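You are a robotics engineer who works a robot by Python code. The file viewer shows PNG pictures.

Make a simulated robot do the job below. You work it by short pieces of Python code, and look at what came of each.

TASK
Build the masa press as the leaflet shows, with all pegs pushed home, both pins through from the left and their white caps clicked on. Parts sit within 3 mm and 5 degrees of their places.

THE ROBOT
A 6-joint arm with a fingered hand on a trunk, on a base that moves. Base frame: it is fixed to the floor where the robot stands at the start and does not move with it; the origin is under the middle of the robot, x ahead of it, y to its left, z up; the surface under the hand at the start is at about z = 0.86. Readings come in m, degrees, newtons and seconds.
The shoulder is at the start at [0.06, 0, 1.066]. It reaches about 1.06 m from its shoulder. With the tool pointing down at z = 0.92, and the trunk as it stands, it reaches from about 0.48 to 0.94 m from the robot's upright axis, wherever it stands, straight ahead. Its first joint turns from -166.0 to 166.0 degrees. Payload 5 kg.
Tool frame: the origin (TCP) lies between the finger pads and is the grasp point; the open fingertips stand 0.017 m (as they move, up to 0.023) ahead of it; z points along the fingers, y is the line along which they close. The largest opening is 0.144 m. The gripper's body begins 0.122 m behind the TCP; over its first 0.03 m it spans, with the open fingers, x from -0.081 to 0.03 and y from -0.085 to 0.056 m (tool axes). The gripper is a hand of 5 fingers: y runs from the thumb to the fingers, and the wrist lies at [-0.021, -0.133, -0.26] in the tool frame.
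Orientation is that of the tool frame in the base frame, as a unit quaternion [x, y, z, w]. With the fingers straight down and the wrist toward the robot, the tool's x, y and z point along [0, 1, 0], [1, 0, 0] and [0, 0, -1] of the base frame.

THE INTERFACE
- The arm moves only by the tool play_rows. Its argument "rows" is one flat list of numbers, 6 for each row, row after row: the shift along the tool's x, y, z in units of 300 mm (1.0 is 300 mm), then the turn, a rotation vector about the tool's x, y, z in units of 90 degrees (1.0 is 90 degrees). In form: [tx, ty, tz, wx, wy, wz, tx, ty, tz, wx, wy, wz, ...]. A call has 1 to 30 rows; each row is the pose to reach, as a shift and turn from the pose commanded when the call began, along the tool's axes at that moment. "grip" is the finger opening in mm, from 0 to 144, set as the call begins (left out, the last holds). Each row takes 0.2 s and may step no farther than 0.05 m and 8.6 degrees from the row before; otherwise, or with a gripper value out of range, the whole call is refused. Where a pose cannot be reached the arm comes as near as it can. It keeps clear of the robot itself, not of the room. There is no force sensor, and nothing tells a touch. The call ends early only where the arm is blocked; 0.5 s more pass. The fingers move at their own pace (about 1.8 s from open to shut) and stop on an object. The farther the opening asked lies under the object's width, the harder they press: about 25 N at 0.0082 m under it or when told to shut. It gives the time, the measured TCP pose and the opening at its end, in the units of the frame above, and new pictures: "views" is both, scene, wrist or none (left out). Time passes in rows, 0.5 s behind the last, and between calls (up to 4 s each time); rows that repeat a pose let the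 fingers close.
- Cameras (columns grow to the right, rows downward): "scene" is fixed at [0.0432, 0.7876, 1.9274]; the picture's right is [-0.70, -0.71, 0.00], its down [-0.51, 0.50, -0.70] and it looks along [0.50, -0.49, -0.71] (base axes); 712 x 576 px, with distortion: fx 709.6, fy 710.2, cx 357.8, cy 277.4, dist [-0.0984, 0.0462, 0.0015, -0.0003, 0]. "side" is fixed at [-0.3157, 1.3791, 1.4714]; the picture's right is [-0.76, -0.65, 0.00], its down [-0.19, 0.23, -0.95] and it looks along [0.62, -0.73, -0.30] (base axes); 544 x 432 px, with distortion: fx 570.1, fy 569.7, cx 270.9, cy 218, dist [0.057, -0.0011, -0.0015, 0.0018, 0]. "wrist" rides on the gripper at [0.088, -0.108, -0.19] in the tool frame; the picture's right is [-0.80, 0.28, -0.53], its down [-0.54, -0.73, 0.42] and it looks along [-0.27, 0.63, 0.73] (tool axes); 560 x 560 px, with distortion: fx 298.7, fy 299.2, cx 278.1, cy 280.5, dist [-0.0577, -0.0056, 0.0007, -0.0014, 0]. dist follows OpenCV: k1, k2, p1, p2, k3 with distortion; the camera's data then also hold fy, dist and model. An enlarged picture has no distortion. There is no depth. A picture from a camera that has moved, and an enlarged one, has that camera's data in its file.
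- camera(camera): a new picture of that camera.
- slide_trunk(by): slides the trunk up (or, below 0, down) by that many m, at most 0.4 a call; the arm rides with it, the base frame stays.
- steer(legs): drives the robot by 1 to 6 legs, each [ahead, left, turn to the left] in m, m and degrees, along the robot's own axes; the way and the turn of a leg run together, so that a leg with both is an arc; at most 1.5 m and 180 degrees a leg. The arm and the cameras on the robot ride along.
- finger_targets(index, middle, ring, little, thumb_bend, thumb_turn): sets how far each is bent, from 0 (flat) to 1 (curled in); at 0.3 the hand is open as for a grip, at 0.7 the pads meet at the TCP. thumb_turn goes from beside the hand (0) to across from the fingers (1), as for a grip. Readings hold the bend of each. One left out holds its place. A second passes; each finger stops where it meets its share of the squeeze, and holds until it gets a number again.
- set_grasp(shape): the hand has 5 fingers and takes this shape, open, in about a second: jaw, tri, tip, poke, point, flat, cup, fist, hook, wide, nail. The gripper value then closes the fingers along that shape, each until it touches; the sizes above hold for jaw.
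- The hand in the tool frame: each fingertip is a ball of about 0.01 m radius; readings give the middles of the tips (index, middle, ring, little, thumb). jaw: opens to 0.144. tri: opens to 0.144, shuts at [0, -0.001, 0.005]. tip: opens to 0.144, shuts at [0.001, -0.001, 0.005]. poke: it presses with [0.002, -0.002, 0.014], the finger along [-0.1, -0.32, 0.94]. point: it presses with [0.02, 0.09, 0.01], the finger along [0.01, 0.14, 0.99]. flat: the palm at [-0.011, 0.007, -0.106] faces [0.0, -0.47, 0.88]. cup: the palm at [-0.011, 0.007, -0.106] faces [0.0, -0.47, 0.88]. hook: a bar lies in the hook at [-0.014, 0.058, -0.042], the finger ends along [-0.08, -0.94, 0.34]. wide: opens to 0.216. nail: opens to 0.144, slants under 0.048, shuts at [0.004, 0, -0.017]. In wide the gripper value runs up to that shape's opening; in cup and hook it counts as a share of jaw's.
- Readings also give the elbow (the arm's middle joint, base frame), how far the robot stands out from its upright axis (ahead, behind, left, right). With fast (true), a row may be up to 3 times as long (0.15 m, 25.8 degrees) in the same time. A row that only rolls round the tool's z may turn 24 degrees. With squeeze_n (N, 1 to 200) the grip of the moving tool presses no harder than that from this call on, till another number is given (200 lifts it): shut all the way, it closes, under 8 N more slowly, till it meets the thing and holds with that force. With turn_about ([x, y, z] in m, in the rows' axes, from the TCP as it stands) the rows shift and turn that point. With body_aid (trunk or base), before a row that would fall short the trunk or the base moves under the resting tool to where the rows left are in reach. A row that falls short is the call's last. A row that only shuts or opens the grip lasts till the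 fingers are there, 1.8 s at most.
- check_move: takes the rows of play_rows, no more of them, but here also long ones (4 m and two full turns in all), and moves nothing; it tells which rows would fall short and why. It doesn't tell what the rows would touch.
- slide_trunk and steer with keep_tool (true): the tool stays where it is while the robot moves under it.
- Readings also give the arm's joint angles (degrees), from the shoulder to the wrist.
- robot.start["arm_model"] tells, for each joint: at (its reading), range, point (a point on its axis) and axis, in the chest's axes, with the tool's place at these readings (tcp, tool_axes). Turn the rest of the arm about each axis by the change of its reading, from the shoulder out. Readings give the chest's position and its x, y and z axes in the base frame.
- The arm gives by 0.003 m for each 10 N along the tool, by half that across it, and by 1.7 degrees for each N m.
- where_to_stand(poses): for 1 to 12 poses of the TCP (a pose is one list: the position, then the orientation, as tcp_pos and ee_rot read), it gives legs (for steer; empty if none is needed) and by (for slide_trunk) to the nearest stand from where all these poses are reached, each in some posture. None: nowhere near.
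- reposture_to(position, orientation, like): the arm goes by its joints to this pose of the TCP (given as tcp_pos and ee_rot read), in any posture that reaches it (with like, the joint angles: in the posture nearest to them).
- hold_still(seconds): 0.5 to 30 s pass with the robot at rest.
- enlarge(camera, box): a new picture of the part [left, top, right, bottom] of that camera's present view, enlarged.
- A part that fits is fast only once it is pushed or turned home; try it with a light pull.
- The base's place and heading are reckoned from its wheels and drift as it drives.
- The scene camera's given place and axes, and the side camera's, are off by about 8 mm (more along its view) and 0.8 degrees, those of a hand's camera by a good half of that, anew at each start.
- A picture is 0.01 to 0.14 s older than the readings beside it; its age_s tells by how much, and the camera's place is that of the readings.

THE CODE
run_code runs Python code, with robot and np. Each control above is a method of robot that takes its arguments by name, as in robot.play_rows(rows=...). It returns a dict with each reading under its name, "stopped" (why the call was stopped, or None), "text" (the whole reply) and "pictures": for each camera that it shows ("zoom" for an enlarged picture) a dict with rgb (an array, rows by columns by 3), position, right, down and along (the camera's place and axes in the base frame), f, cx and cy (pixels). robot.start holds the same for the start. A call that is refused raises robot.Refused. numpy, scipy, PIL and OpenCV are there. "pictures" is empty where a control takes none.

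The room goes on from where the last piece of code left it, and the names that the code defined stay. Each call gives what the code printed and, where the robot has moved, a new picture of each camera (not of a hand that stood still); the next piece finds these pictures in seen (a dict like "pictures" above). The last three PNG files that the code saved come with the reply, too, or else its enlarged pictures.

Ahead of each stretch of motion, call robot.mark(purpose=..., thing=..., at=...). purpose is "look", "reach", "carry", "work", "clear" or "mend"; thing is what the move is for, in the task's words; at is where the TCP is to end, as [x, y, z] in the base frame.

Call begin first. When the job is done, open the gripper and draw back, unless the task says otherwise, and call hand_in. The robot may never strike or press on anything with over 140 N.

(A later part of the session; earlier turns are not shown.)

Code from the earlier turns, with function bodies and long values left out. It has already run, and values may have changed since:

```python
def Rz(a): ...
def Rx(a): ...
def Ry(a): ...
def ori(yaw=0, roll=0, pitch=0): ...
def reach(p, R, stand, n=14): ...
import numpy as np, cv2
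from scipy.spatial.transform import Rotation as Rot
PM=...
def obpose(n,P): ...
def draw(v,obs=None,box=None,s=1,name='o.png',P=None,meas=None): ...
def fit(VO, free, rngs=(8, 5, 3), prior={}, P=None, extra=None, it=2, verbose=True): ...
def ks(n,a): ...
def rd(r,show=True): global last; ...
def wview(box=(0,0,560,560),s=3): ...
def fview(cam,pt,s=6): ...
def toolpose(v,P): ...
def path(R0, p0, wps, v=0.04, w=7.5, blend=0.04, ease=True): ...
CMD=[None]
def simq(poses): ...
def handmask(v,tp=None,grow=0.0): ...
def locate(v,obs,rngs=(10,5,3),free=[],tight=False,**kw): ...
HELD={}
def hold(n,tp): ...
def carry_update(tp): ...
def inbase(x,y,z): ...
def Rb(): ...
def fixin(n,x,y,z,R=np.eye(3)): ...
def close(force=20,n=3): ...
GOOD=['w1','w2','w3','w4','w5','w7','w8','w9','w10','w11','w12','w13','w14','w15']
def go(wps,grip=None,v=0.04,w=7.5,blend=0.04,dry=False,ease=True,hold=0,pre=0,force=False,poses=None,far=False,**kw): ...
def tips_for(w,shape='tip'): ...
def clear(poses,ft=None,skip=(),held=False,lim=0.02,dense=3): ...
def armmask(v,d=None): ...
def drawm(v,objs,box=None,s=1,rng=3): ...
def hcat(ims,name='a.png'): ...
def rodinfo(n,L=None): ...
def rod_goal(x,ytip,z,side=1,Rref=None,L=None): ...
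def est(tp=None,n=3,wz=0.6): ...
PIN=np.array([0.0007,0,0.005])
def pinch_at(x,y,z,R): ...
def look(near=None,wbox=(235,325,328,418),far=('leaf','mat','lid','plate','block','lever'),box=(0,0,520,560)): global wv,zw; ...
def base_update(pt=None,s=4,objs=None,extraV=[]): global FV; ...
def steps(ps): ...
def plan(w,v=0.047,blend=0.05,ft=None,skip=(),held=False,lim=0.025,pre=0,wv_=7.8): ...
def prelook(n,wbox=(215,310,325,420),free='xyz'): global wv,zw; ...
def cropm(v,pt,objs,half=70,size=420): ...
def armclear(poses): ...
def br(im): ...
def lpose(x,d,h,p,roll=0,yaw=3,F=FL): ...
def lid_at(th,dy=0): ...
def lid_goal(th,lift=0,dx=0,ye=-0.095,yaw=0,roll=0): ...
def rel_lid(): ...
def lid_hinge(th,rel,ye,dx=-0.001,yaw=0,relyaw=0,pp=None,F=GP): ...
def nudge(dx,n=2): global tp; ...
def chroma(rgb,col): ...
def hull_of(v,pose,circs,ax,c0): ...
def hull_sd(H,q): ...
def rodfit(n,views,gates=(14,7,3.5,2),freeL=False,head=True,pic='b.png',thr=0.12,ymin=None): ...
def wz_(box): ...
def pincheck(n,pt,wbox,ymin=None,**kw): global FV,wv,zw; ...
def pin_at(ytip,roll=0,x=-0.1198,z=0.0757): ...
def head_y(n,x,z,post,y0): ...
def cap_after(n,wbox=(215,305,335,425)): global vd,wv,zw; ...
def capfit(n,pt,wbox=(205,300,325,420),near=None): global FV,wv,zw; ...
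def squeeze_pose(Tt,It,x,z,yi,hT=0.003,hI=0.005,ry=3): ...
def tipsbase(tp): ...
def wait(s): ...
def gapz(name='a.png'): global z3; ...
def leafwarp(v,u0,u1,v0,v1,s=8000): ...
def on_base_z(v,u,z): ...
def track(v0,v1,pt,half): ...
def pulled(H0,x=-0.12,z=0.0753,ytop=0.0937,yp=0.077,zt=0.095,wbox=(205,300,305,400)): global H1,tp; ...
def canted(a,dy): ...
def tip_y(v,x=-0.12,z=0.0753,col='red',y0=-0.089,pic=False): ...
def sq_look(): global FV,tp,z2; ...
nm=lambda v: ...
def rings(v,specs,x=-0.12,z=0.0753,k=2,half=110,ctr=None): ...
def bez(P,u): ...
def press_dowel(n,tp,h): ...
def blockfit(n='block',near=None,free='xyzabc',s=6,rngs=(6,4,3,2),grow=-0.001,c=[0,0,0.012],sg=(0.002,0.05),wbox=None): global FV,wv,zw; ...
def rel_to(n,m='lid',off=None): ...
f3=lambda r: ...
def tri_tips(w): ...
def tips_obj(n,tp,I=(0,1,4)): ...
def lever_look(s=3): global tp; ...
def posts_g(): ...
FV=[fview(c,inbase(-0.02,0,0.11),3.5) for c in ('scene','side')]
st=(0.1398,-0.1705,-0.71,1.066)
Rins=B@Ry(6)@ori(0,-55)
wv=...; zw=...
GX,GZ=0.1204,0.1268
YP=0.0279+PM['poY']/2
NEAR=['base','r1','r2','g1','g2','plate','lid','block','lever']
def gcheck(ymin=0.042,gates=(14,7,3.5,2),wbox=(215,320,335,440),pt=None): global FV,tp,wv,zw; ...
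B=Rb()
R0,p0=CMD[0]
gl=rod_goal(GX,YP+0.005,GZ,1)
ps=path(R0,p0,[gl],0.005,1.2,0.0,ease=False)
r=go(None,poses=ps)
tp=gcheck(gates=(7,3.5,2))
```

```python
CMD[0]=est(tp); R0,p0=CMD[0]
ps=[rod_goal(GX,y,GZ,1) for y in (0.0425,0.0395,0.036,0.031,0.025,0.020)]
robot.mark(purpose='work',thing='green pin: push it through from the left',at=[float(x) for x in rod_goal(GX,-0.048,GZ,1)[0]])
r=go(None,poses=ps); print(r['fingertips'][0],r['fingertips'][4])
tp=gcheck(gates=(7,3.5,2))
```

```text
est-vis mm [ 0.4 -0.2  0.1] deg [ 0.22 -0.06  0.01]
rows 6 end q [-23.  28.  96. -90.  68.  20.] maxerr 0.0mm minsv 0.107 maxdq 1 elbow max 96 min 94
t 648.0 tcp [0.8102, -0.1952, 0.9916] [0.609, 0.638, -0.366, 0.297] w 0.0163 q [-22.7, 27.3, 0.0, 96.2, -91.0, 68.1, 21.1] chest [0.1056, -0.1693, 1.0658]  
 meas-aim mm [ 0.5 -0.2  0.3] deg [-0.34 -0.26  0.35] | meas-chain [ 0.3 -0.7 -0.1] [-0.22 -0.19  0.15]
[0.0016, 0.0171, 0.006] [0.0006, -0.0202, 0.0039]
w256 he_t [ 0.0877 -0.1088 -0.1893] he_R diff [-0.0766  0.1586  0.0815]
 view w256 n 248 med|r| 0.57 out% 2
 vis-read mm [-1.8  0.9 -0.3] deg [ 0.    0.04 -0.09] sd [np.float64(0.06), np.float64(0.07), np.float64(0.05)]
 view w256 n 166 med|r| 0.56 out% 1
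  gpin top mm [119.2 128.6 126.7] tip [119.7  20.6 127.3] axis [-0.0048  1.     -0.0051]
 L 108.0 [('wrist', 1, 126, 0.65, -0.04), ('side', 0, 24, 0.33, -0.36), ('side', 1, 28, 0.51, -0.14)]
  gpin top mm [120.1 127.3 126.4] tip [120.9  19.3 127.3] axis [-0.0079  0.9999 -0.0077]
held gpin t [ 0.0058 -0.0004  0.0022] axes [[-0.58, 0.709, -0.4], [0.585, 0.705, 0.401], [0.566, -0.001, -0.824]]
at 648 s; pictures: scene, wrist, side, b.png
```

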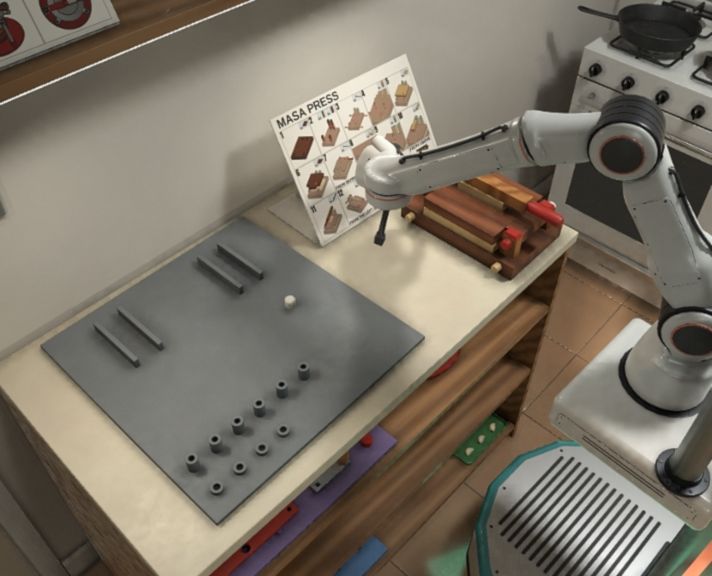

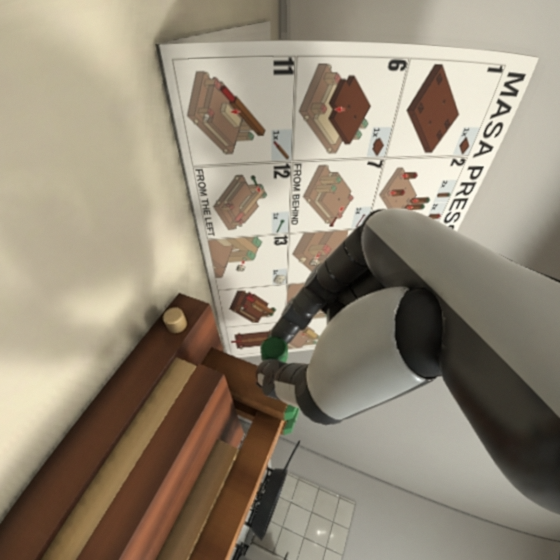

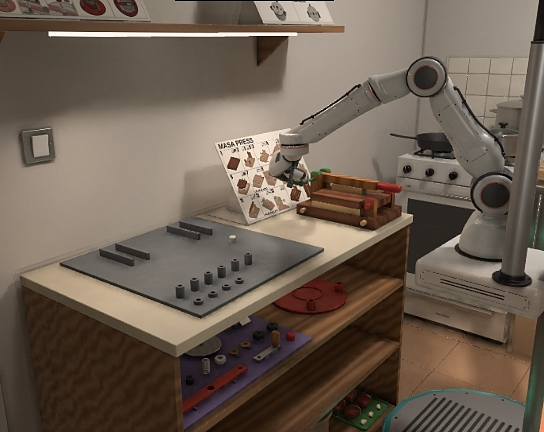

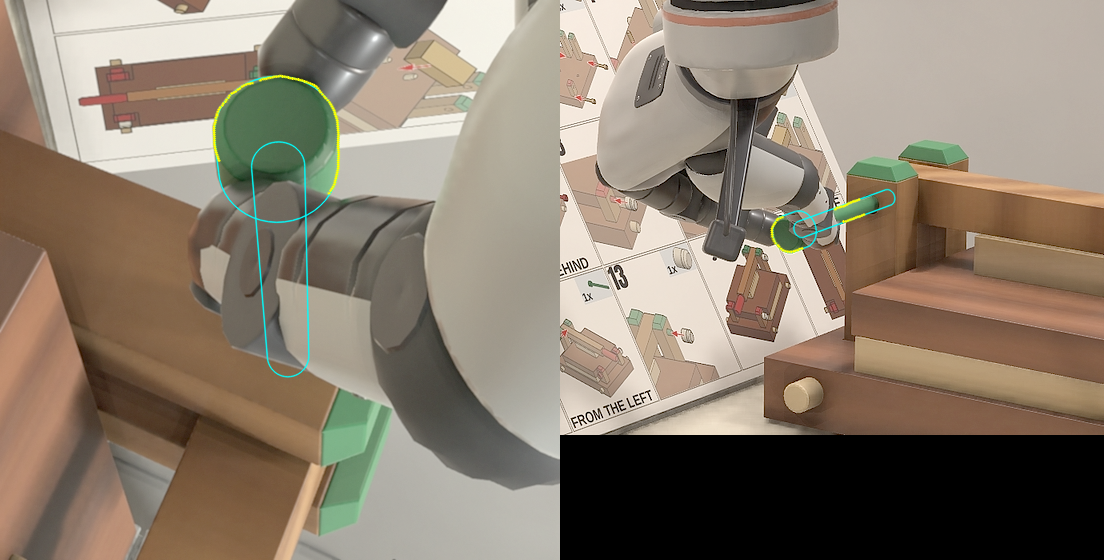

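```python
R0,p0=CMD[0]
ps=[(p0+B@[0.0006,-d,0],R0) for d in (0.003,0.006,0.009,0.012)]
r=go(None,poses=ps); print(r['fingertips'][0],r['fingertips'][4])
tp=gcheck(gates=(7,3.5,2))
```

```text
rows 4 end q [-22.  27.  96. -90.  67.  21.] maxerr 0.0mm minsv 0.106 maxdq 1 elbow max 96 min 96
t 649.4 tcp [0.8108, -0.2073, 0.9911] [0.609, 0.638, -0.366, 0.297] w 0.0163 q [-21.5, 26.9, 0.0, 96.9, -91.2, 66.8, 21.5] chest [0.1057, -0.1693, 1.0658]  
 meas-aim mm [ 0.7 -0.3 -0.2] deg [-0.34 -0.26  0.35] | meas-chain [ 0.4 -0.5 -0.6] [-0.2  -0.18  0.14]
[0.0016, 0.0171, 0.006] [0.0006, -0.0202, 0.0039]
w257 he_t [ 0.0881 -0.109  -0.1888] he_R diff [-0.0904  0.2046  0.163 ]
 view w257 n 236 med|r| 0.59 out% 0
 vis-read mm [-1.5  0.3 -0.2] deg [ 0.    0.01 -0.13] sd [np.float64(0.06), np.float64(0.07), np.float64(0.05)]
 view w257 n 155 med|r| 0.64 out% 1
  gpin top mm [121.2 114.7 126.1] tip [121.9   6.7 126.9] axis [-0.0073  0.9999 -0.0078]
 L 108.0 [('wrist', 1, 124, 0.58, -0.02), ('side', 0, 10, 0.25, -0.18), ('side', 1, 28, 0.47, -0.03)]
  gpin top mm [121.1 114.5 126.1] tip [123.9   6.6 126.3] axis [-0.0261  0.9997 -0.002 ]
held gpin t [ 0.0057 -0.0004  0.0024] axes [[-0.574, 0.709, -0.409], [0.594, 0.705, 0.387], [0.563, -0.021, -0.826]]
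at 649 s; pictures: scene, wrist, side, b.png
```

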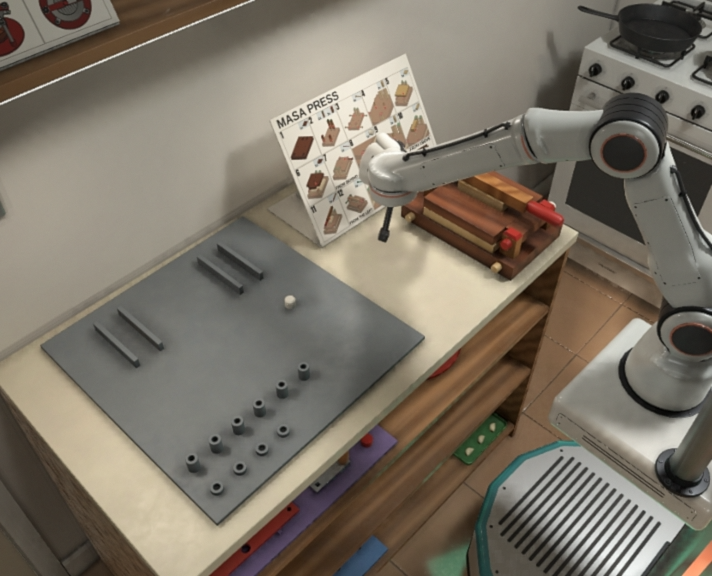

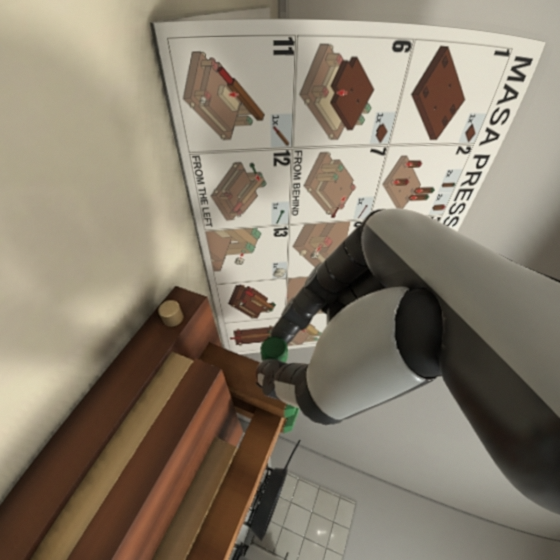

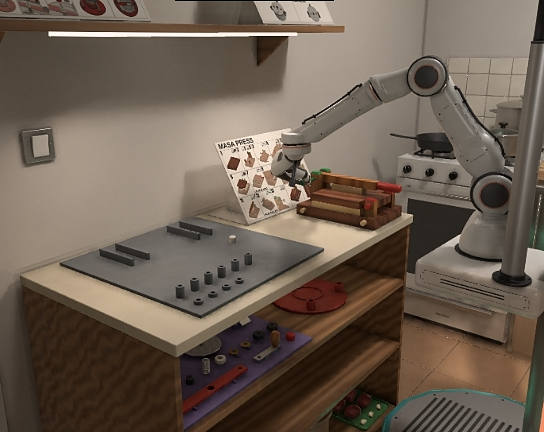

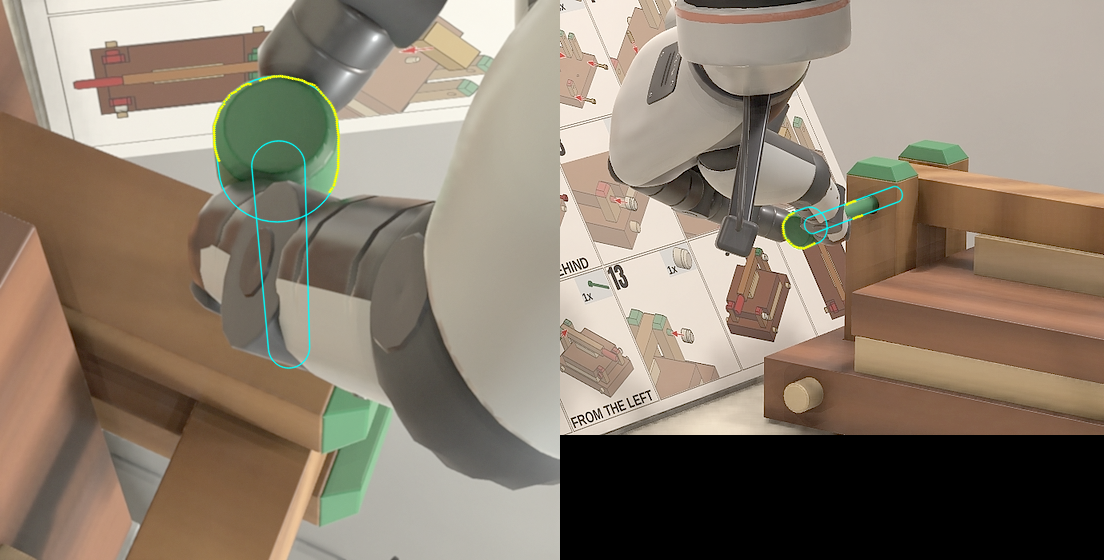

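```python
R0,p0=CMD[0]
ps=[(p0+B@[-0.0004,-d,0.0004],R0) for d in (0.005,0.012,0.018,0.022,0.0255,0.029)]
r=go(None,poses=ps); print(r['fingertips'][0],r['fingertips'][4])
tp=look(wbox=(215,320,335,440),far=('leaf','mat','peg1','peg2','peg3','peg4')); carry_update(tp); rodinfo('gpin')
FV=[fview('side',inbase(GX,0.03,GZ))]; hcat([br(zw['rgb']),br(FV[0]['rgb'])],'b.png')
```

```text
rows 6 end q [-19.  26.  98. -91.  64.  22.] maxerr 0.0mm minsv 0.104 maxdq 1 elbow max 98 min 97
t 651.0 tcp [0.8085, -0.2355, 0.9919] [0.609, 0.638, -0.366, 0.297] w 0.0162 q [-18.7, 25.5, 0.0, 98.8, -91.8, 63.9, 22.3] chest [0.1054, -0.1688, 1.0661]  
 meas-aim mm [-0.7  0.5  0.2] deg [-0.34 -0.26  0.35] | meas-chain [-0.9  0.  -0.1] [-0.19 -0.17  0.13]
[0.0016, 0.0171, 0.006] [0.0006, -0.0202, 0.0039]
w258 he_t [ 0.0875 -0.1082 -0.1887] he_R diff [-0.1249  0.2058  0.0527]
 view w258 n 213 med|r| 0.47 out% 3
 vis-read mm [-0.3 -0.  -0. ] deg [ 0.06 -0.   -0.22] sd [np.float64(0.07), np.float64(0.1), np.float64(0.05)]
 pinch in base mm [121.1  80.9 129.7]
  gpin top mm [120.4  85.9 127.1] tip [123.  -22.1 127.3] axis [-0.0242  0.9997 -0.0021]
at 651 s; pictures: scene, wrist, side, b.png
```

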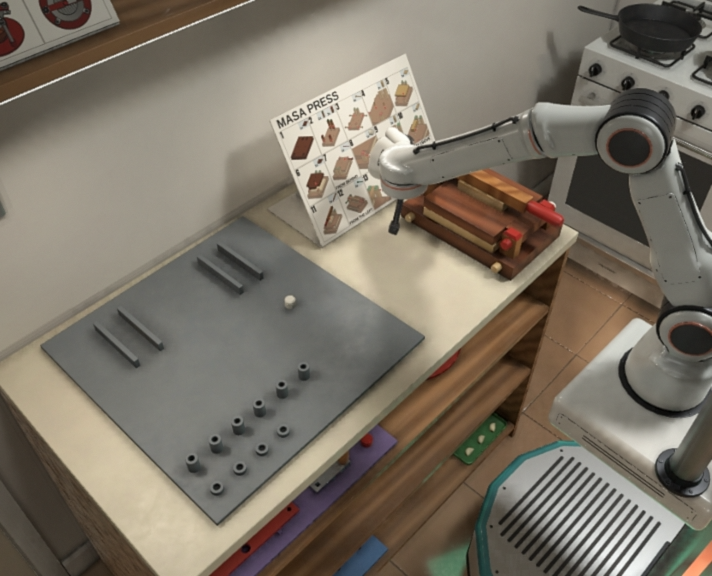

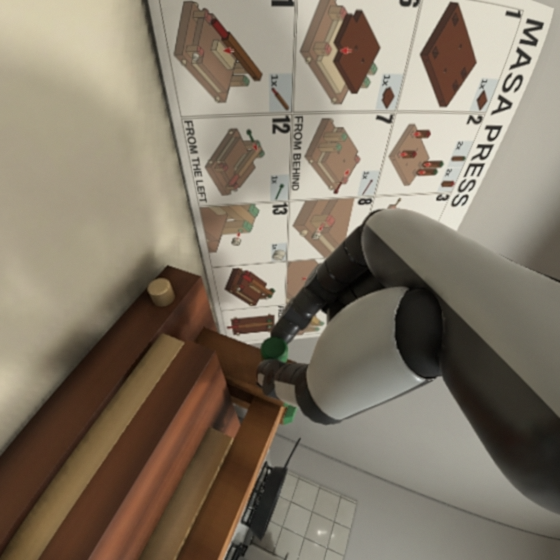

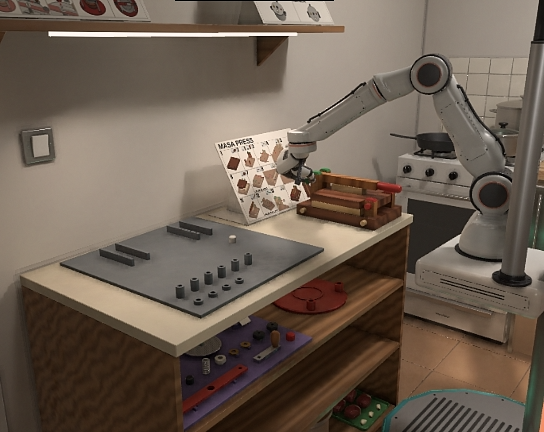

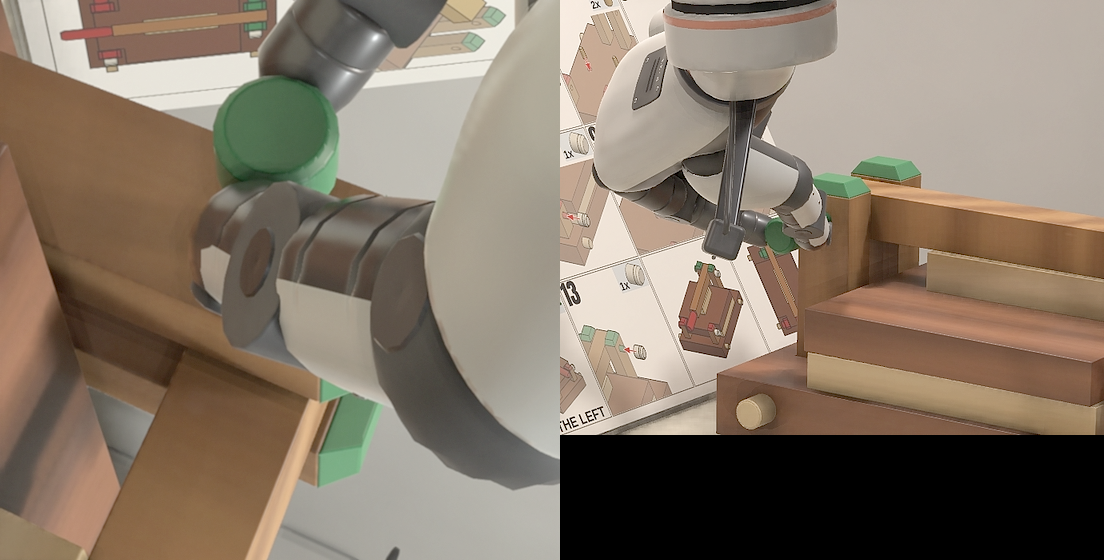

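```python
R0,p0=CMD[0]
ps=[(p0+B@[0.0003,-d,-0.0002],R0) for d in (0.005,0.012,0.019,0.0235,0.026)]
r=go(None,poses=ps); print(r['fingertips'][0],r['fingertips'][4])
tp=look(wbox=(215,320,335,440),far=('leaf','mat','peg1','peg2','peg3','peg4')); carry_update(tp); rodinfo('gpin')
FV=[fview('side',inbase(GX,0.03,GZ))]; hcat([br(zw['rgb']),br(FV[0]['rgb'])],'b.png')
```

```text
rows 5 end q [-16.  25. 100. -92.  61.  22.] maxerr 0.0mm minsv 0.101 maxdq 1 elbow max 100 min 98
t 652.5 tcp [0.8097, -0.2638, 0.9926] [0.609, 0.638, -0.366, 0.297] w 0.0163 q [-16.0, 24.7, 0.0, 100.1, -92.4, 61.2, 23.1] chest [0.1053, -0.1688, 1.0661]  
 meas-aim mm [ 0.7 -1.8  1.1] deg [-0.34 -0.26  0.35] | meas-chain [ 0.4 -2.   0.7] [-0.18 -0.16  0.13]
[0.0016, 0.0171, 0.006] [0.0006, -0.0202, 0.0039]
w259 he_t [ 0.0894 -0.1086 -0.1901] he_R diff [-0.0577  0.2373 -0.0243]
 view w259 n 198 med|r| 0.49 out% 3
 vis-read mm [-1.6  1.5 -1.3] deg [ 0.04 -0.01 -0.25] sd [np.float64(0.06), np.float64(0.09), np.float64(0.05)]
 pinch in base mm [121.6  54.3 129.1]
  gpin top mm [120.9  59.3 126.5] tip [123.4 -48.7 126.7] axis [-0.0237  0.9997 -0.0023]
at 652 s; pictures: scene, wrist, side, b.png
```

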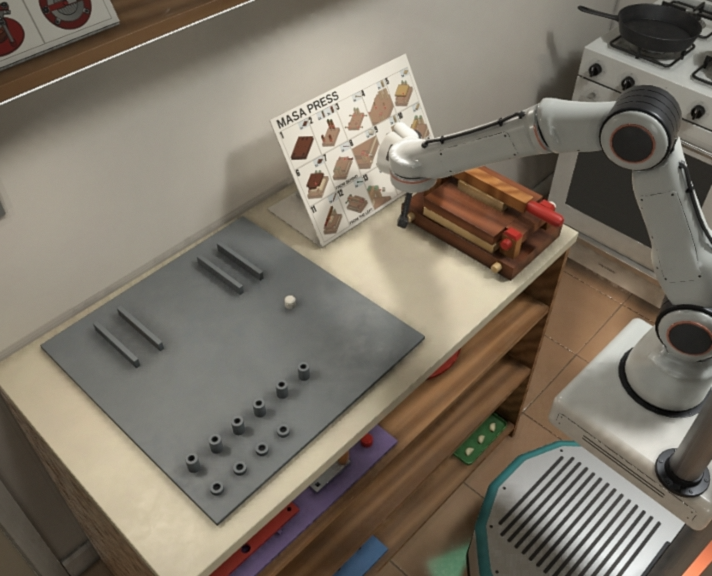

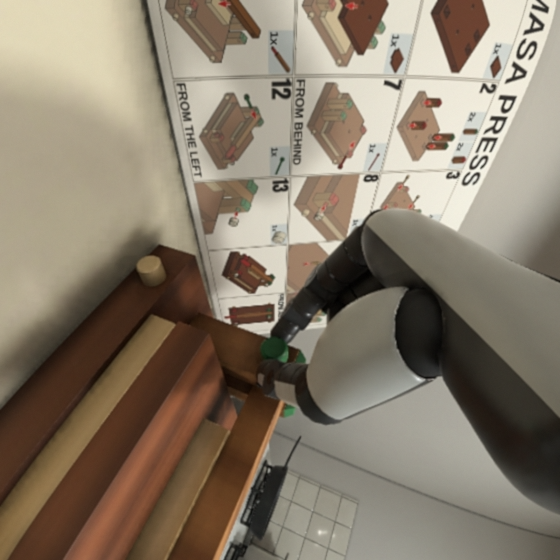

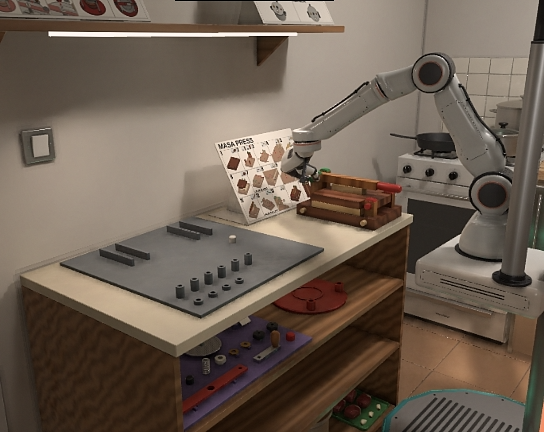

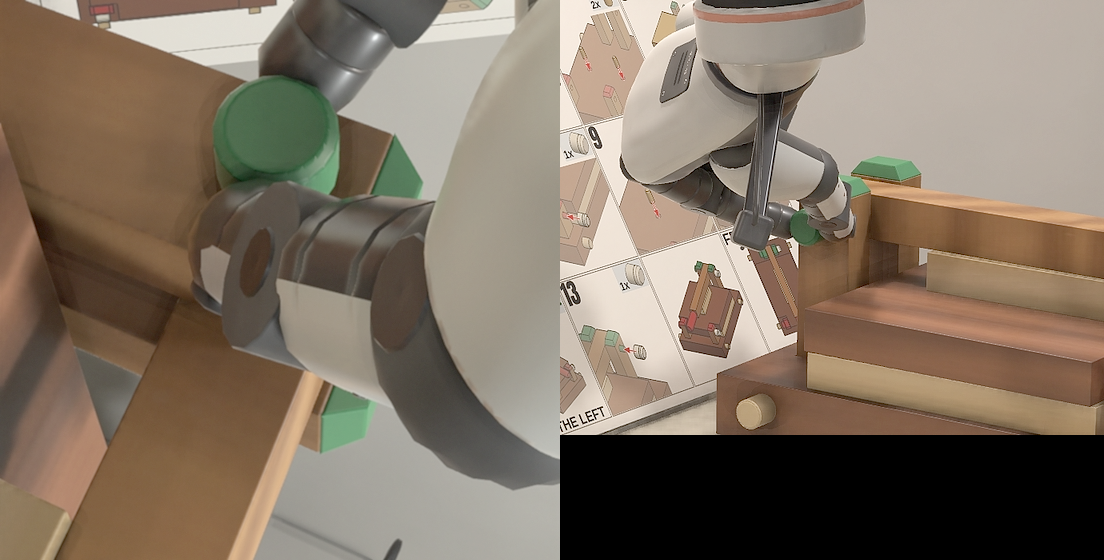

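```python
HELD.clear(); CMD[0]=est(tp); R0,p0=CMD[0]
at=lambda y:pinch_at(GX,y,GZ+0.001,R0)
ps=[(p0,R0)]*2+[(p0+B@[0,0.006,0],R0),(p0+B@[0,0.014,0],R0),at(0.075)]
robot.mark(purpose='work',thing='green pin: push its head flush',at=[float(x) for x in at(0.062)[0]])
r=go(None,poses=ps,grip=27,squeeze_n=200)
ps=[at(0.075)]*2+[at(y) for y in (0.072,0.068,0.0645,0.062)]
r=go(None,poses=ps,grip=0,squeeze_n=20); print(r['fingertips'][0],r['fingertips'][4])
tp=look(wbox=(215,320,335,440),far=('leaf','mat','peg1','peg2','peg3','peg4')); GOOD.remove(wv['id'])
FV=[fview('side',inbase(GX,0.03,GZ))]; hcat([br(zw['rgb']),br(FV[0]['rgb'])],'b.png')
```

```text
est-vis mm [0.2 0.2 0.1] deg [0.02 0.03 0.05]
rows 5 end q [-18.  26.  99. -92.  64.  23.] maxerr 0.0mm minsv 0.102 maxdq 1 elbow max 100 min 99
t 654.7 tcp [0.8079, -0.2414, 0.9904] [0.609, 0.638, -0.365, 0.298] w 0.0259 q [-18.2, 25.3, 0.0, 99.5, -92.3, 63.3, 23.0] chest [0.1053, -0.1687, 1.066]  
 meas-aim mm [0.6 0.1 0.4] deg [-0.05 -0.17  0.27] | meas-chain [-0.4  0.  -0. ] [-0.15 -0.28  0.19]
rows 6 end q [-17.  25. 100. -92.  62.  23.] maxerr 0.0mm minsv 0.103 maxdq 0 elbow max 100 min 99
t 657.2 tcp [0.8083, -0.2524, 0.9918] [0.608, 0.639, -0.364, 0.299] w 0.0001 q [-16.9, 24.8, 0.0, 100.1, -92.4, 62.0, 23.2] chest [0.1053, -0.1685, 1.0661]  
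 meas-aim mm [1.1 2.1 1.8] deg [-0.04 -0.23  0.49] | meas-chain [0.  1.8 1.3] [-0.13 -0.33  0.39]
[0.0028, 0.0052, 0.006] [0.0007, -0.0088, 0.004]
w260 he_t [ 0.0883 -0.1067 -0.1895] he_R diff [0.1887 0.1927 0.145 ]
 view w260 n 205 med|r| 0.55 out% 4
 vis-read mm [-1.1 -0.7 -1.1] deg [ 0.06  0.15 -0.41] sd [np.float64(0.06), np.float64(0.09), np.float64(0.05)]
 pinch in base mm [120.4  63.4 128.6]
at 657 s; pictures: scene, wrist, side, b.png
```

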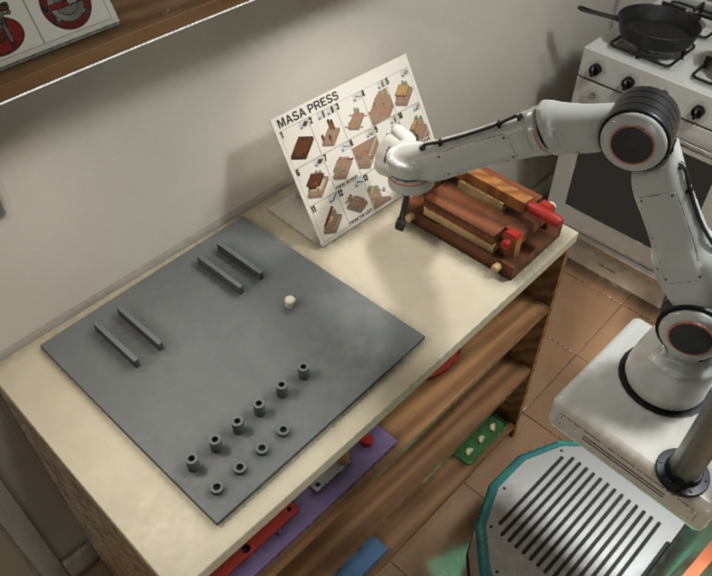

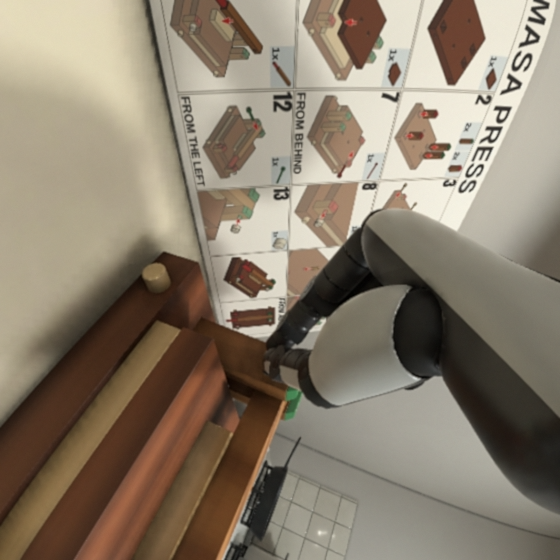

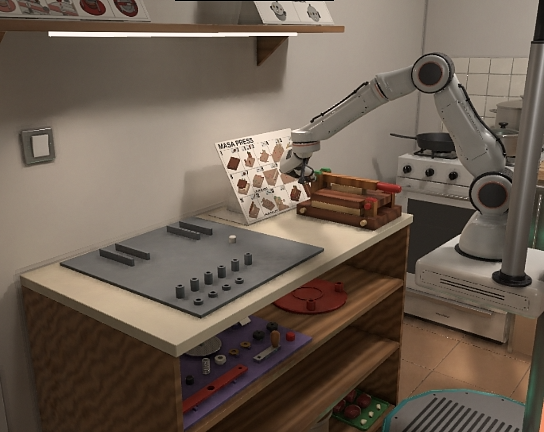

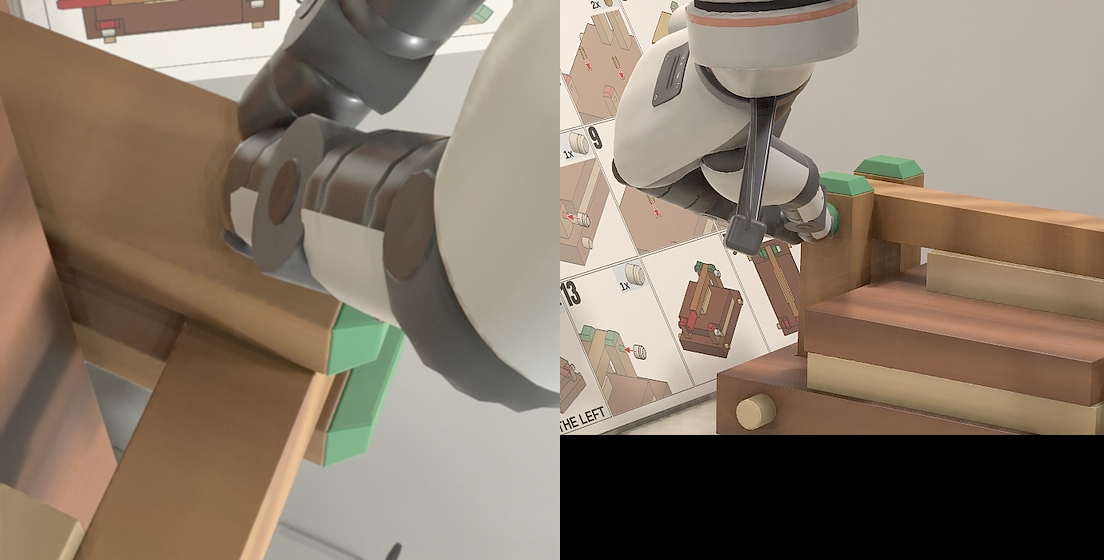

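```python
fixin('gpin',GX,YP+0.014,GZ,Rx(-90)); rodinfo('gpin')
FVc=[fview(c,obpose('cap2',PM)[1],6) for c in ('scene','side')]
for v in FVc: v.update(rd=last,col=False); v['mask']=np.zeros(v['rgb'].shape[:2],np.uint8)
fit([(v,['cap2']) for v in FVc],ks('cap2','xy'),rngs=(5,3,2)); tc=obpose('cap2',PM)[1]; print(tc,obpose('cap2',PM)[0][:,2])
hcat([br(cropm(v,tc,['cap2'],half=120,size=480)) for v in FVc],'a.png')
for y_ in (15,24,35):
    R_=ori(y_,-50); g=(tc-[0,0,0.0075]-R_@PIN,R_); print(y_,f3(reach(g[0],R_,st)),clear([g],ft=tips_for(0.032),lim=0.03))
for ry in (0,-15,-30):
  for ro in (40,):
    R_=B@Ry(ry)@ori(0,ro); g=pinch_at(GX,-0.0565,GZ,R_); print('set',ry,f3(reach(g[0],R_,st)),f3(reach(pinch_at(GX,-0.085,GZ+0.02,R_)[0],R_,st)),clear([g],ft=tips_for(0.02),lim=0.03))
```

```text
gpin top mm [120.4  53.7 126.8] tip [120.4 -54.3 126.8] axis [0. 1. 0.]
 view scene310 n 31 med|r| 0.38 out% 0
 view side310 n 33 med|r| 0.49 out% 0
[0.839  0.1898 0.8855] [0. 0. 1.]
15 ([-49, 55, 65, -89, 78, 26], 0.0, 0.081) [(2.1, 'mat', 'indextip', 0), (5.5, 'cap2', 'thumbtip', 0), (12.3, 'table', 'indextip', 0), (25.1, 'rs', 'camera', 0)]
24 ([-48, 49, 76, -91, 67, 33], 0.0, 0.089) [(2.1, 'mat', 'indextip', 0), (5.5, 'cap2', 'thumbtip', 0), (12.3, 'table', 'indextip', 0), (29.1, 'rs', 'camera', 0)]
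35 ([-47, 43, 87, -97, 54, 40], 0.0, 0.085) [(2.1, 'mat', 'indextip', 0), (5.5, 'cap2', 'thumbtip', 0), (12.3, 'table', 'indextip', 0)]
set 0 ([34, 39, 77, 37, 76, -72], 0.0, 0.099) ([36, 41, 71, 34, 81, -71], 0.0, 0.093) [(6.0, 'g2', 'indextip', 0), (6.0, 'gpin', 'indextip', 0), (27.2, 'lid', 'thumbtip', 0)]
set -15 ([36, 36, 88, 55, 75, -94], 0.0, 0.108) ([39, 38, 83, 51, 78, -92], 0.0, 0.105) [(5.9, 'g2', 'indextip', 0), (6.0, 'gpin', 'indextip', 0), (22.1, 'lid', 'thumbtip', 0)]
set -30 ([39, 37, 94, 68, 81, -118], 0.0, 0.118) ([41, 38, 90, 64, 83, -115], 0.0, 0.116) [(5.8, 'g2', 'indextip', 0), (6.0, 'gpin', 'indextip', 0), (17.8, 'lid', 'thumbtip', 0)]
at 657 s; pictures: a.png
```

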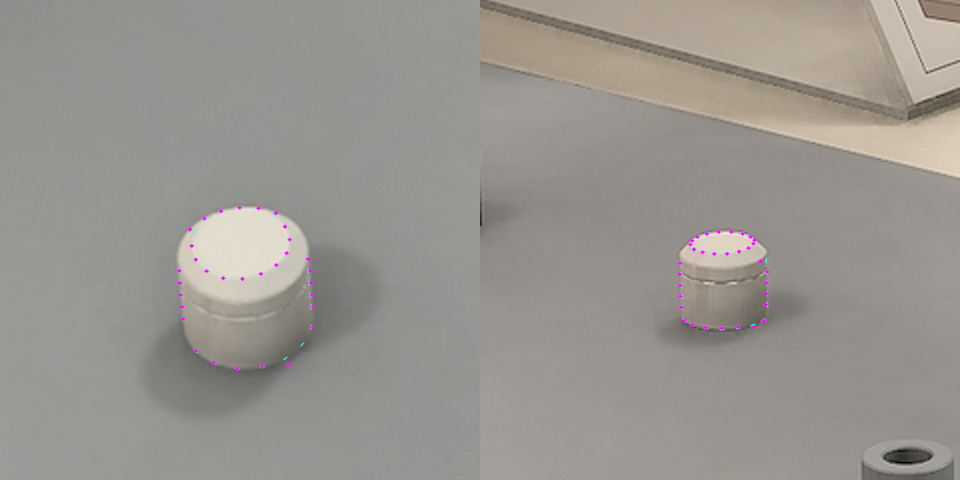

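```python
R0,p0=CMD[0]; Rq=ori(24,-50); gq=(tc-[0,0,0.0073]-Rq@[0.0007,-0.0008,0.0052],Rq)
w=[(p0+B@[-0.003,0.04,0.003],R0),(np.array([0.812,0.10,0.985]),ori(16,-52)),(gq[0]-Rq[:,2]*0.075+[0,0,0.01],Rq),(gq[0]-Rq[:,2]*0.03,Rq)]
ps=plan(w,ft=tips_for(0.032),blend=0.035,lim=0.035); print(armclear(ps))
robot.mark(purpose='reach',thing='white cap for the green pin',at=[float(x) for x in gq[0]])
r=go(None,poses=ps,grip=32,squeeze_n=200)
tp=prelook('cap2',wbox=(190,300,330,440)); zw.update(col=False); hcat([br(drawm(zw,['cap2']))],'a.png')
FV=[fview(c,inbase(0.11,0.02,0.11),6) for c in ('scene','side')]; hcat([br(draw(v,['g1','g2','lever','gpin'],name=None)) for v in FV],'b.png')
```

```text
n 13 maxstep 46.0 2.5 | rows 13 end q [-50.  49.  73. -90.  70.  28.] maxerr 0.0mm minsv 0.087 maxdq 6 elbow max 99 min 70
  [(17.2, 'cap2', 'thumbtip', 12), (19.0, 'gpin', 'indextip', 0), (21.7, 'mat', 'indextip', 12), (29.0, 'g1', 'indextip', 0), (31.9, 'table', 'indextip', 12), (33.4, 'lid', 'thumbtip', 0)]
{}
rows 13 end q [-50.  49.  73. -90.  70.  28.] maxerr 0.0mm minsv 0.087 maxdq 6 elbow max 99 min 70
t 660.5 tcp [0.8115, 0.1811, 0.9065] [0.511, 0.749, -0.241, 0.347] w 0.0305 q [-50.0, 48.3, 0.0, 73.1, -89.3, 69.6, 28.0] chest [0.1058, -0.1677, 1.0659]  
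 meas-aim mm [-1.4  0.8  1.2] deg [-0.11  0.36  0.24] | meas-chain [-2.3  0.4  0.6] [-0.15  0.24  0.1 ]
w261 he_t [ 0.088  -0.1084 -0.1884] he_R diff [-0.0125  0.0592  0.098 ]
 view w261 n 178 med|r| 0.3 out% 2
 vis-read mm [ 0.6  1.4 -0.7] deg [-0.13 -0.11 -0.18] sd [np.float64(0.03), np.float64(0.03), np.float64(0.04)]
cap2 origin in tool mm [-6.  -1.  32.6] tips [0.0001, 0.0261, 0.0059] [0.0002, -0.0261, 0.0041]
at 660 s; pictures: scene, wrist, side, a.png, b.png
```

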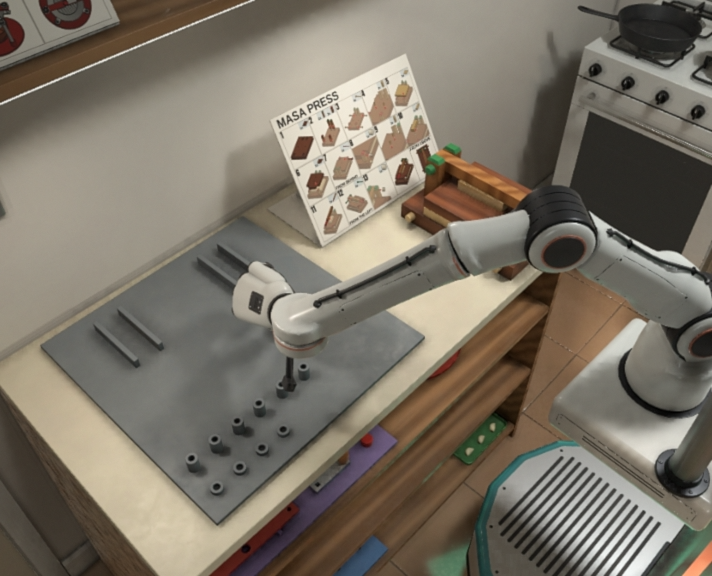

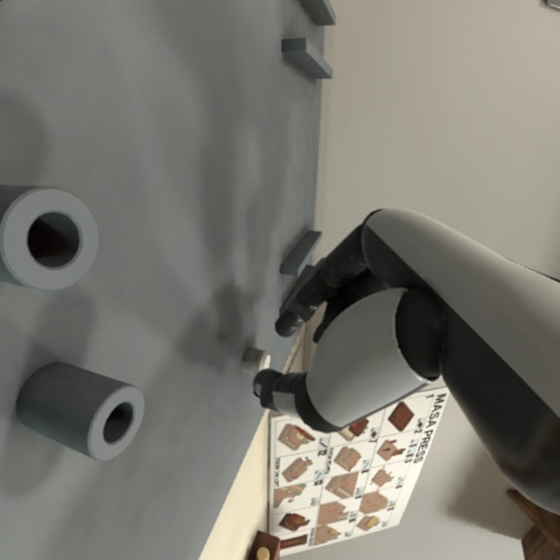

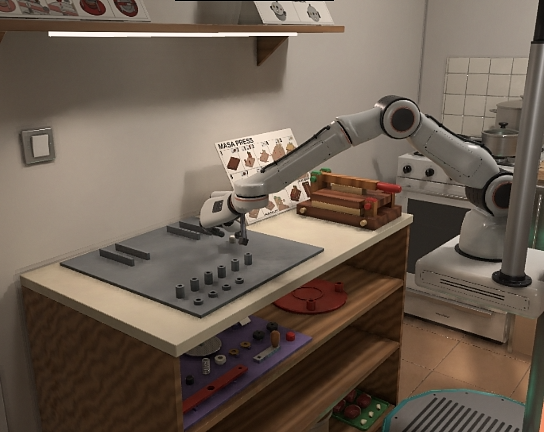

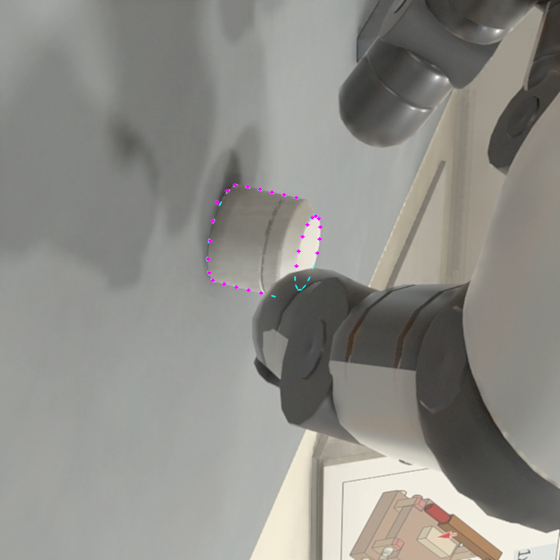

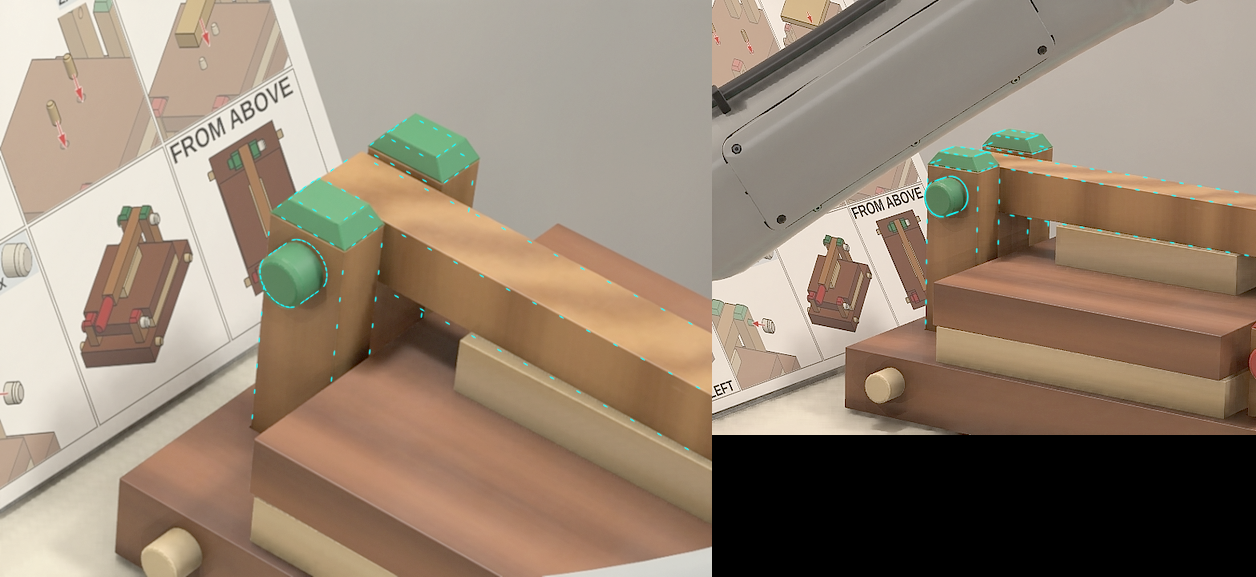

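```python
for v in FV: v.update(rd=last); handmask(v,tp,grow=0.001); armmask(v)
F=ks('g1','xyab')+ks('g2','xyab'); pr={k:(PM[k],0.0003 if k[-1] in 'xy' else 0.02) for k in F}
fit([(v,['base','plate','lid','r1','r2']) for v in FV],ks('base','xyc'),rngs=(3,2)); B=Rb()
fit([(v,['g1','g2','lever']) for v in FV],F+ks('lever','xyc'),rngs=(4,3,2),prior=pr); posts_g()
CMD[0]=est(tp); R0,p0=CMD[0]
ps=path(R0,p0,[(gq[0]-Rq[:,2]*0.018,Rq),gq],0.011,5,0.004)
r=go(None,poses=ps)
tp=prelook('cap2',wbox=(200,300,320,420)); zw.update(col=False); b_=[Rz(24).T@(tp[1]+tp[0]@np.array(last['fingertips'][i])-tc) for i in (0,4)]; print([(a*1000).round(1) for a in b_])
if abs(b_[0][1]+b_[1][1])/2<0.0016 and -0.0095<(b_[0][2]+b_[1][2])/2<-0.0058 and abs(b_[0][0]+b_[1][0])/2<0.003:
    r=close(18,3); tp=cap_after('cap2')
else: hcat([br(drawm(zw,['cap2']))],'a.png')
```

```text
view scene311 n 37 med|r| 0.49 out% 0
 view side311 n 115 med|r| 0.31 out% 0
 view scene311 n 81 med|r| 0.57 out% 0
 view side311 n 53 med|r| 0.41 out% 0
  g1 hole [120.5  28.4 126.8]
  g2 hole [120.7 -26.9 126.7]
  lever hole [120.6  -2.7 126.6] [ 0.16  0.06 -1.15]
 est-vis mm [ 0.4 -0.4  0. ] deg [ 0.06 -0.03  0.02]
rows 5 end q [-48.  49.  76. -91.  67.  32.] maxerr 0.0mm minsv 0.088 maxdq 1 elbow max 76 min 73
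t 661.9 tcp [0.8232, 0.159, 0.885] [0.513, 0.748, -0.238, 0.348] w 0.0305 q [-48.0, 48.3, 0.0, 76.3, -91.2, 66.3, 32.5] chest [0.1059, -0.1678, 1.0659]  
 meas-aim mm [ 2.1  0.3 -1.1] deg [0.16 0.02 0.15] | meas-chain [ 0.8  1.6 -1. ] [-0.05  0.12  0.09]
w262 he_t [ 0.0863 -0.11   -0.1886] he_R diff [-0.0177  0.1288  0.0204]
 view w262 n 153 med|r| 0.34 out% 4
 vis-read mm [-0.8 -0.   0.3] deg [-0.08 -0.03 -0.13] sd [np.float64(0.02), np.float64(0.03), np.float64(0.03)]
cap2 origin in tool mm [-5.3 -2.2 -0.2] tips [0.0001, 0.0261, 0.0059] [0.0002, -0.0261, 0.0041]
[array([28.3, -1.1, -8. ]), array([-23.9,   0.3,  -7. ])]
rows 3 end q [-48.  49.  76. -91.  67.  32.] maxerr 0.0mm minsv 0.090 maxdq 1 elbow max 76 min 76
t 663.6 tcp [0.8232, 0.159, 0.8852] [0.513, 0.748, -0.238, 0.348] w 0.0161 q [-48.0, 48.3, 0.0, 76.3, -91.2, 66.3, 32.5] chest [0.1059, -0.1678, 1.0659]  
 meas-aim mm [ 2.1  0.3 -0.9] deg [0.16 0.02 0.15] | meas-chain [ 0.9  1.5 -0.8] [-0.05  0.11  0.09]
 tips [0.0011, 0.0143, 0.0054] [-0.0001, -0.0209, 0.0037]
w263 he_t [ 0.0865 -0.11   -0.1887] he_R diff [-0.0192  0.1238  0.0221]
 view w263 n 133 med|r| 0.3 out% 3
 vis-read mm [-0.8  0.1  0.3] deg [-0.09 -0.04 -0.13] sd [np.float64(0.02), np.float64(0.03), np.float64(0.04)]
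 view w263 n 18 med|r| 0.37 out% 0
 view side313 n 13 med|r| 0.4 out% 0
 moved mm [-0.8  1.   1. ] axis [-0.0025 -0.0098  0.9999]
held cap2 t [-0.0052 -0.0025 -0.0016] axes [[-0.263, 0.913, 0.311], [0.581, 0.407, -0.705], [-0.77, -0.005, -0.637]]
at 664 s; pictures: scene, wrist, side, a.png
```

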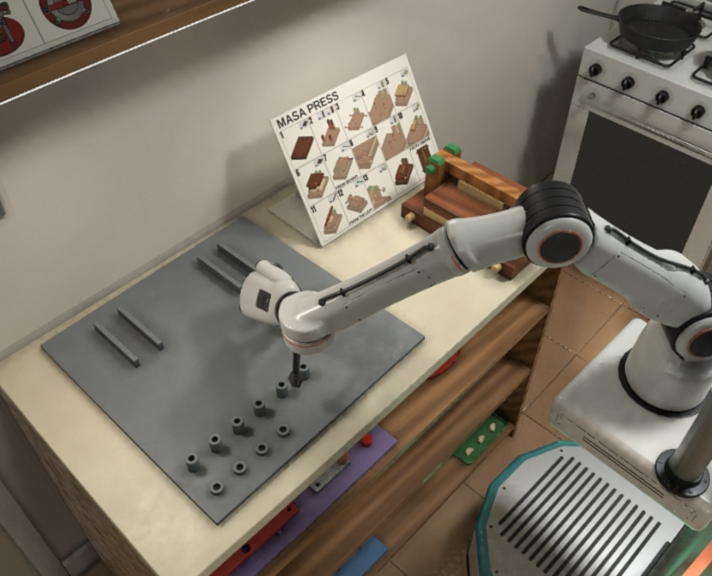

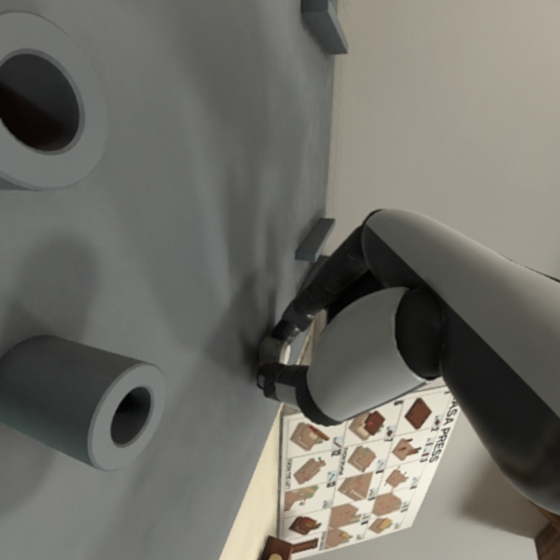

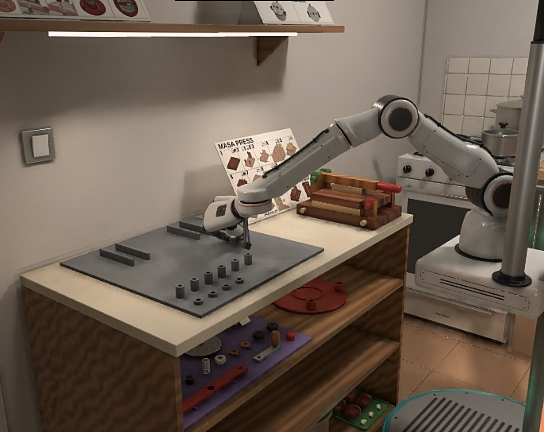

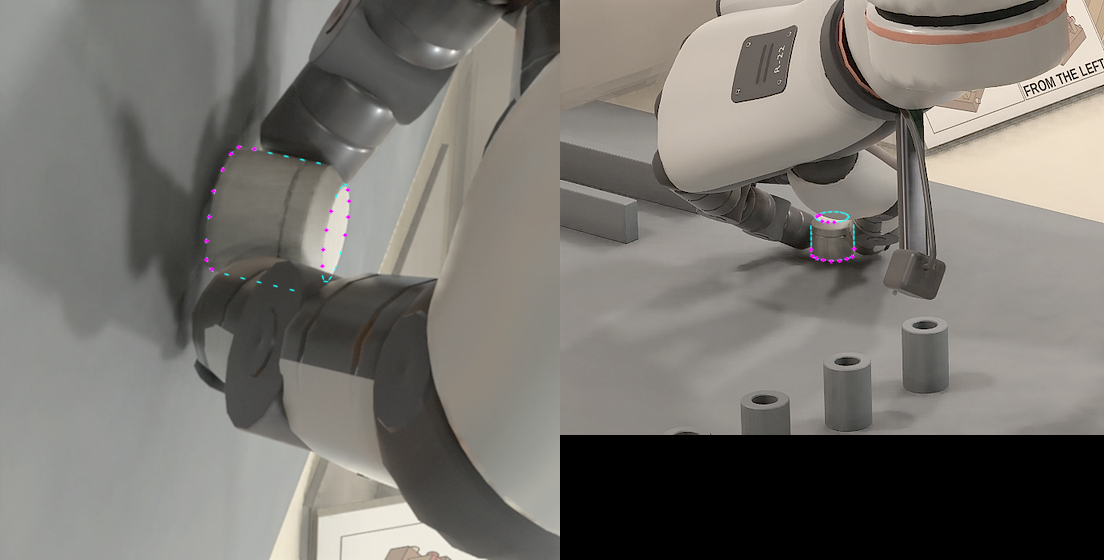

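```python
CMD[0]=est(tp); R0,p0=CMD[0]; B=Rb(); Rcap=B@Ry(-8)@ori(0,40)
YT=0.0284+PM['poY']/2+0.014-0.108; print('tip y',YT)
gl=rod_goal(0.1207,YT-0.014,0.1265,-1,Rcap); print(np.degrees(Rot.from_matrix(gl[1]@Rcap.T).as_rotvec()))
ps=[(p0+[0,0,z],R0) for z in (0.005,0.016)]
sv_=CMD[0]; CMD[0]=(R0,ps[-1][0])
w=[(p0+[-0.02,-0.01,0.09],ori(22,-44)),(np.array([0.78,-0.12,1.08]),ori(12,-5,-6)),(inbase(0.085,-0.075,0.215),ori(5,30,4)),(gl[0]+B@[-0.003,-0.022,0.03],gl[1]),gl]
ps+=path(*CMD[0],w,0.045,7.0,0.035); CMD[0]=sv_
print(steps(ps),simq(ps)[0]); print(clear(ps,held=True,lim=0.04,skip=('mat','table')),armclear(ps))
```

```text
est-vis mm [-0.4 -0.2  0.2] deg [-0.01  0.   -0.01]
tip y -0.053772657466627766
[-0.4357 -0.0162  0.2552]
(array([ 5., 11., 17., 36., 37., 42., 43., 43., 43., 43., 43., 42., 42., 43., 43., 43., 43., 38., 39., 31., 17.]), array([0. , 0. , 1.4, 3. , 4.5, 5.4, 5.5, 5.5, 5.5, 5.5, 5.5, 5.6, 6.2, 6.6, 6.6, 6.6, 6.6, 6.4, 5.8, 2.8, 0. ])) rows 21 end q [ 37.  39.  79.  44.  77. -83.] maxerr 0.0mm minsv 0.090 maxdq 12 elbow max 100 min 76
[(4.6, 'gpin', 'PART', 20), (18.3, 'g2', 'PART', 20), (23.7, 'lid', 'thumbtip', 20), (33.0, 'rs', 'camera', 0), (39.3, 'lever', 'PART', 20)] {}
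at 664 s; pictures: none, as the robot has not moved
```

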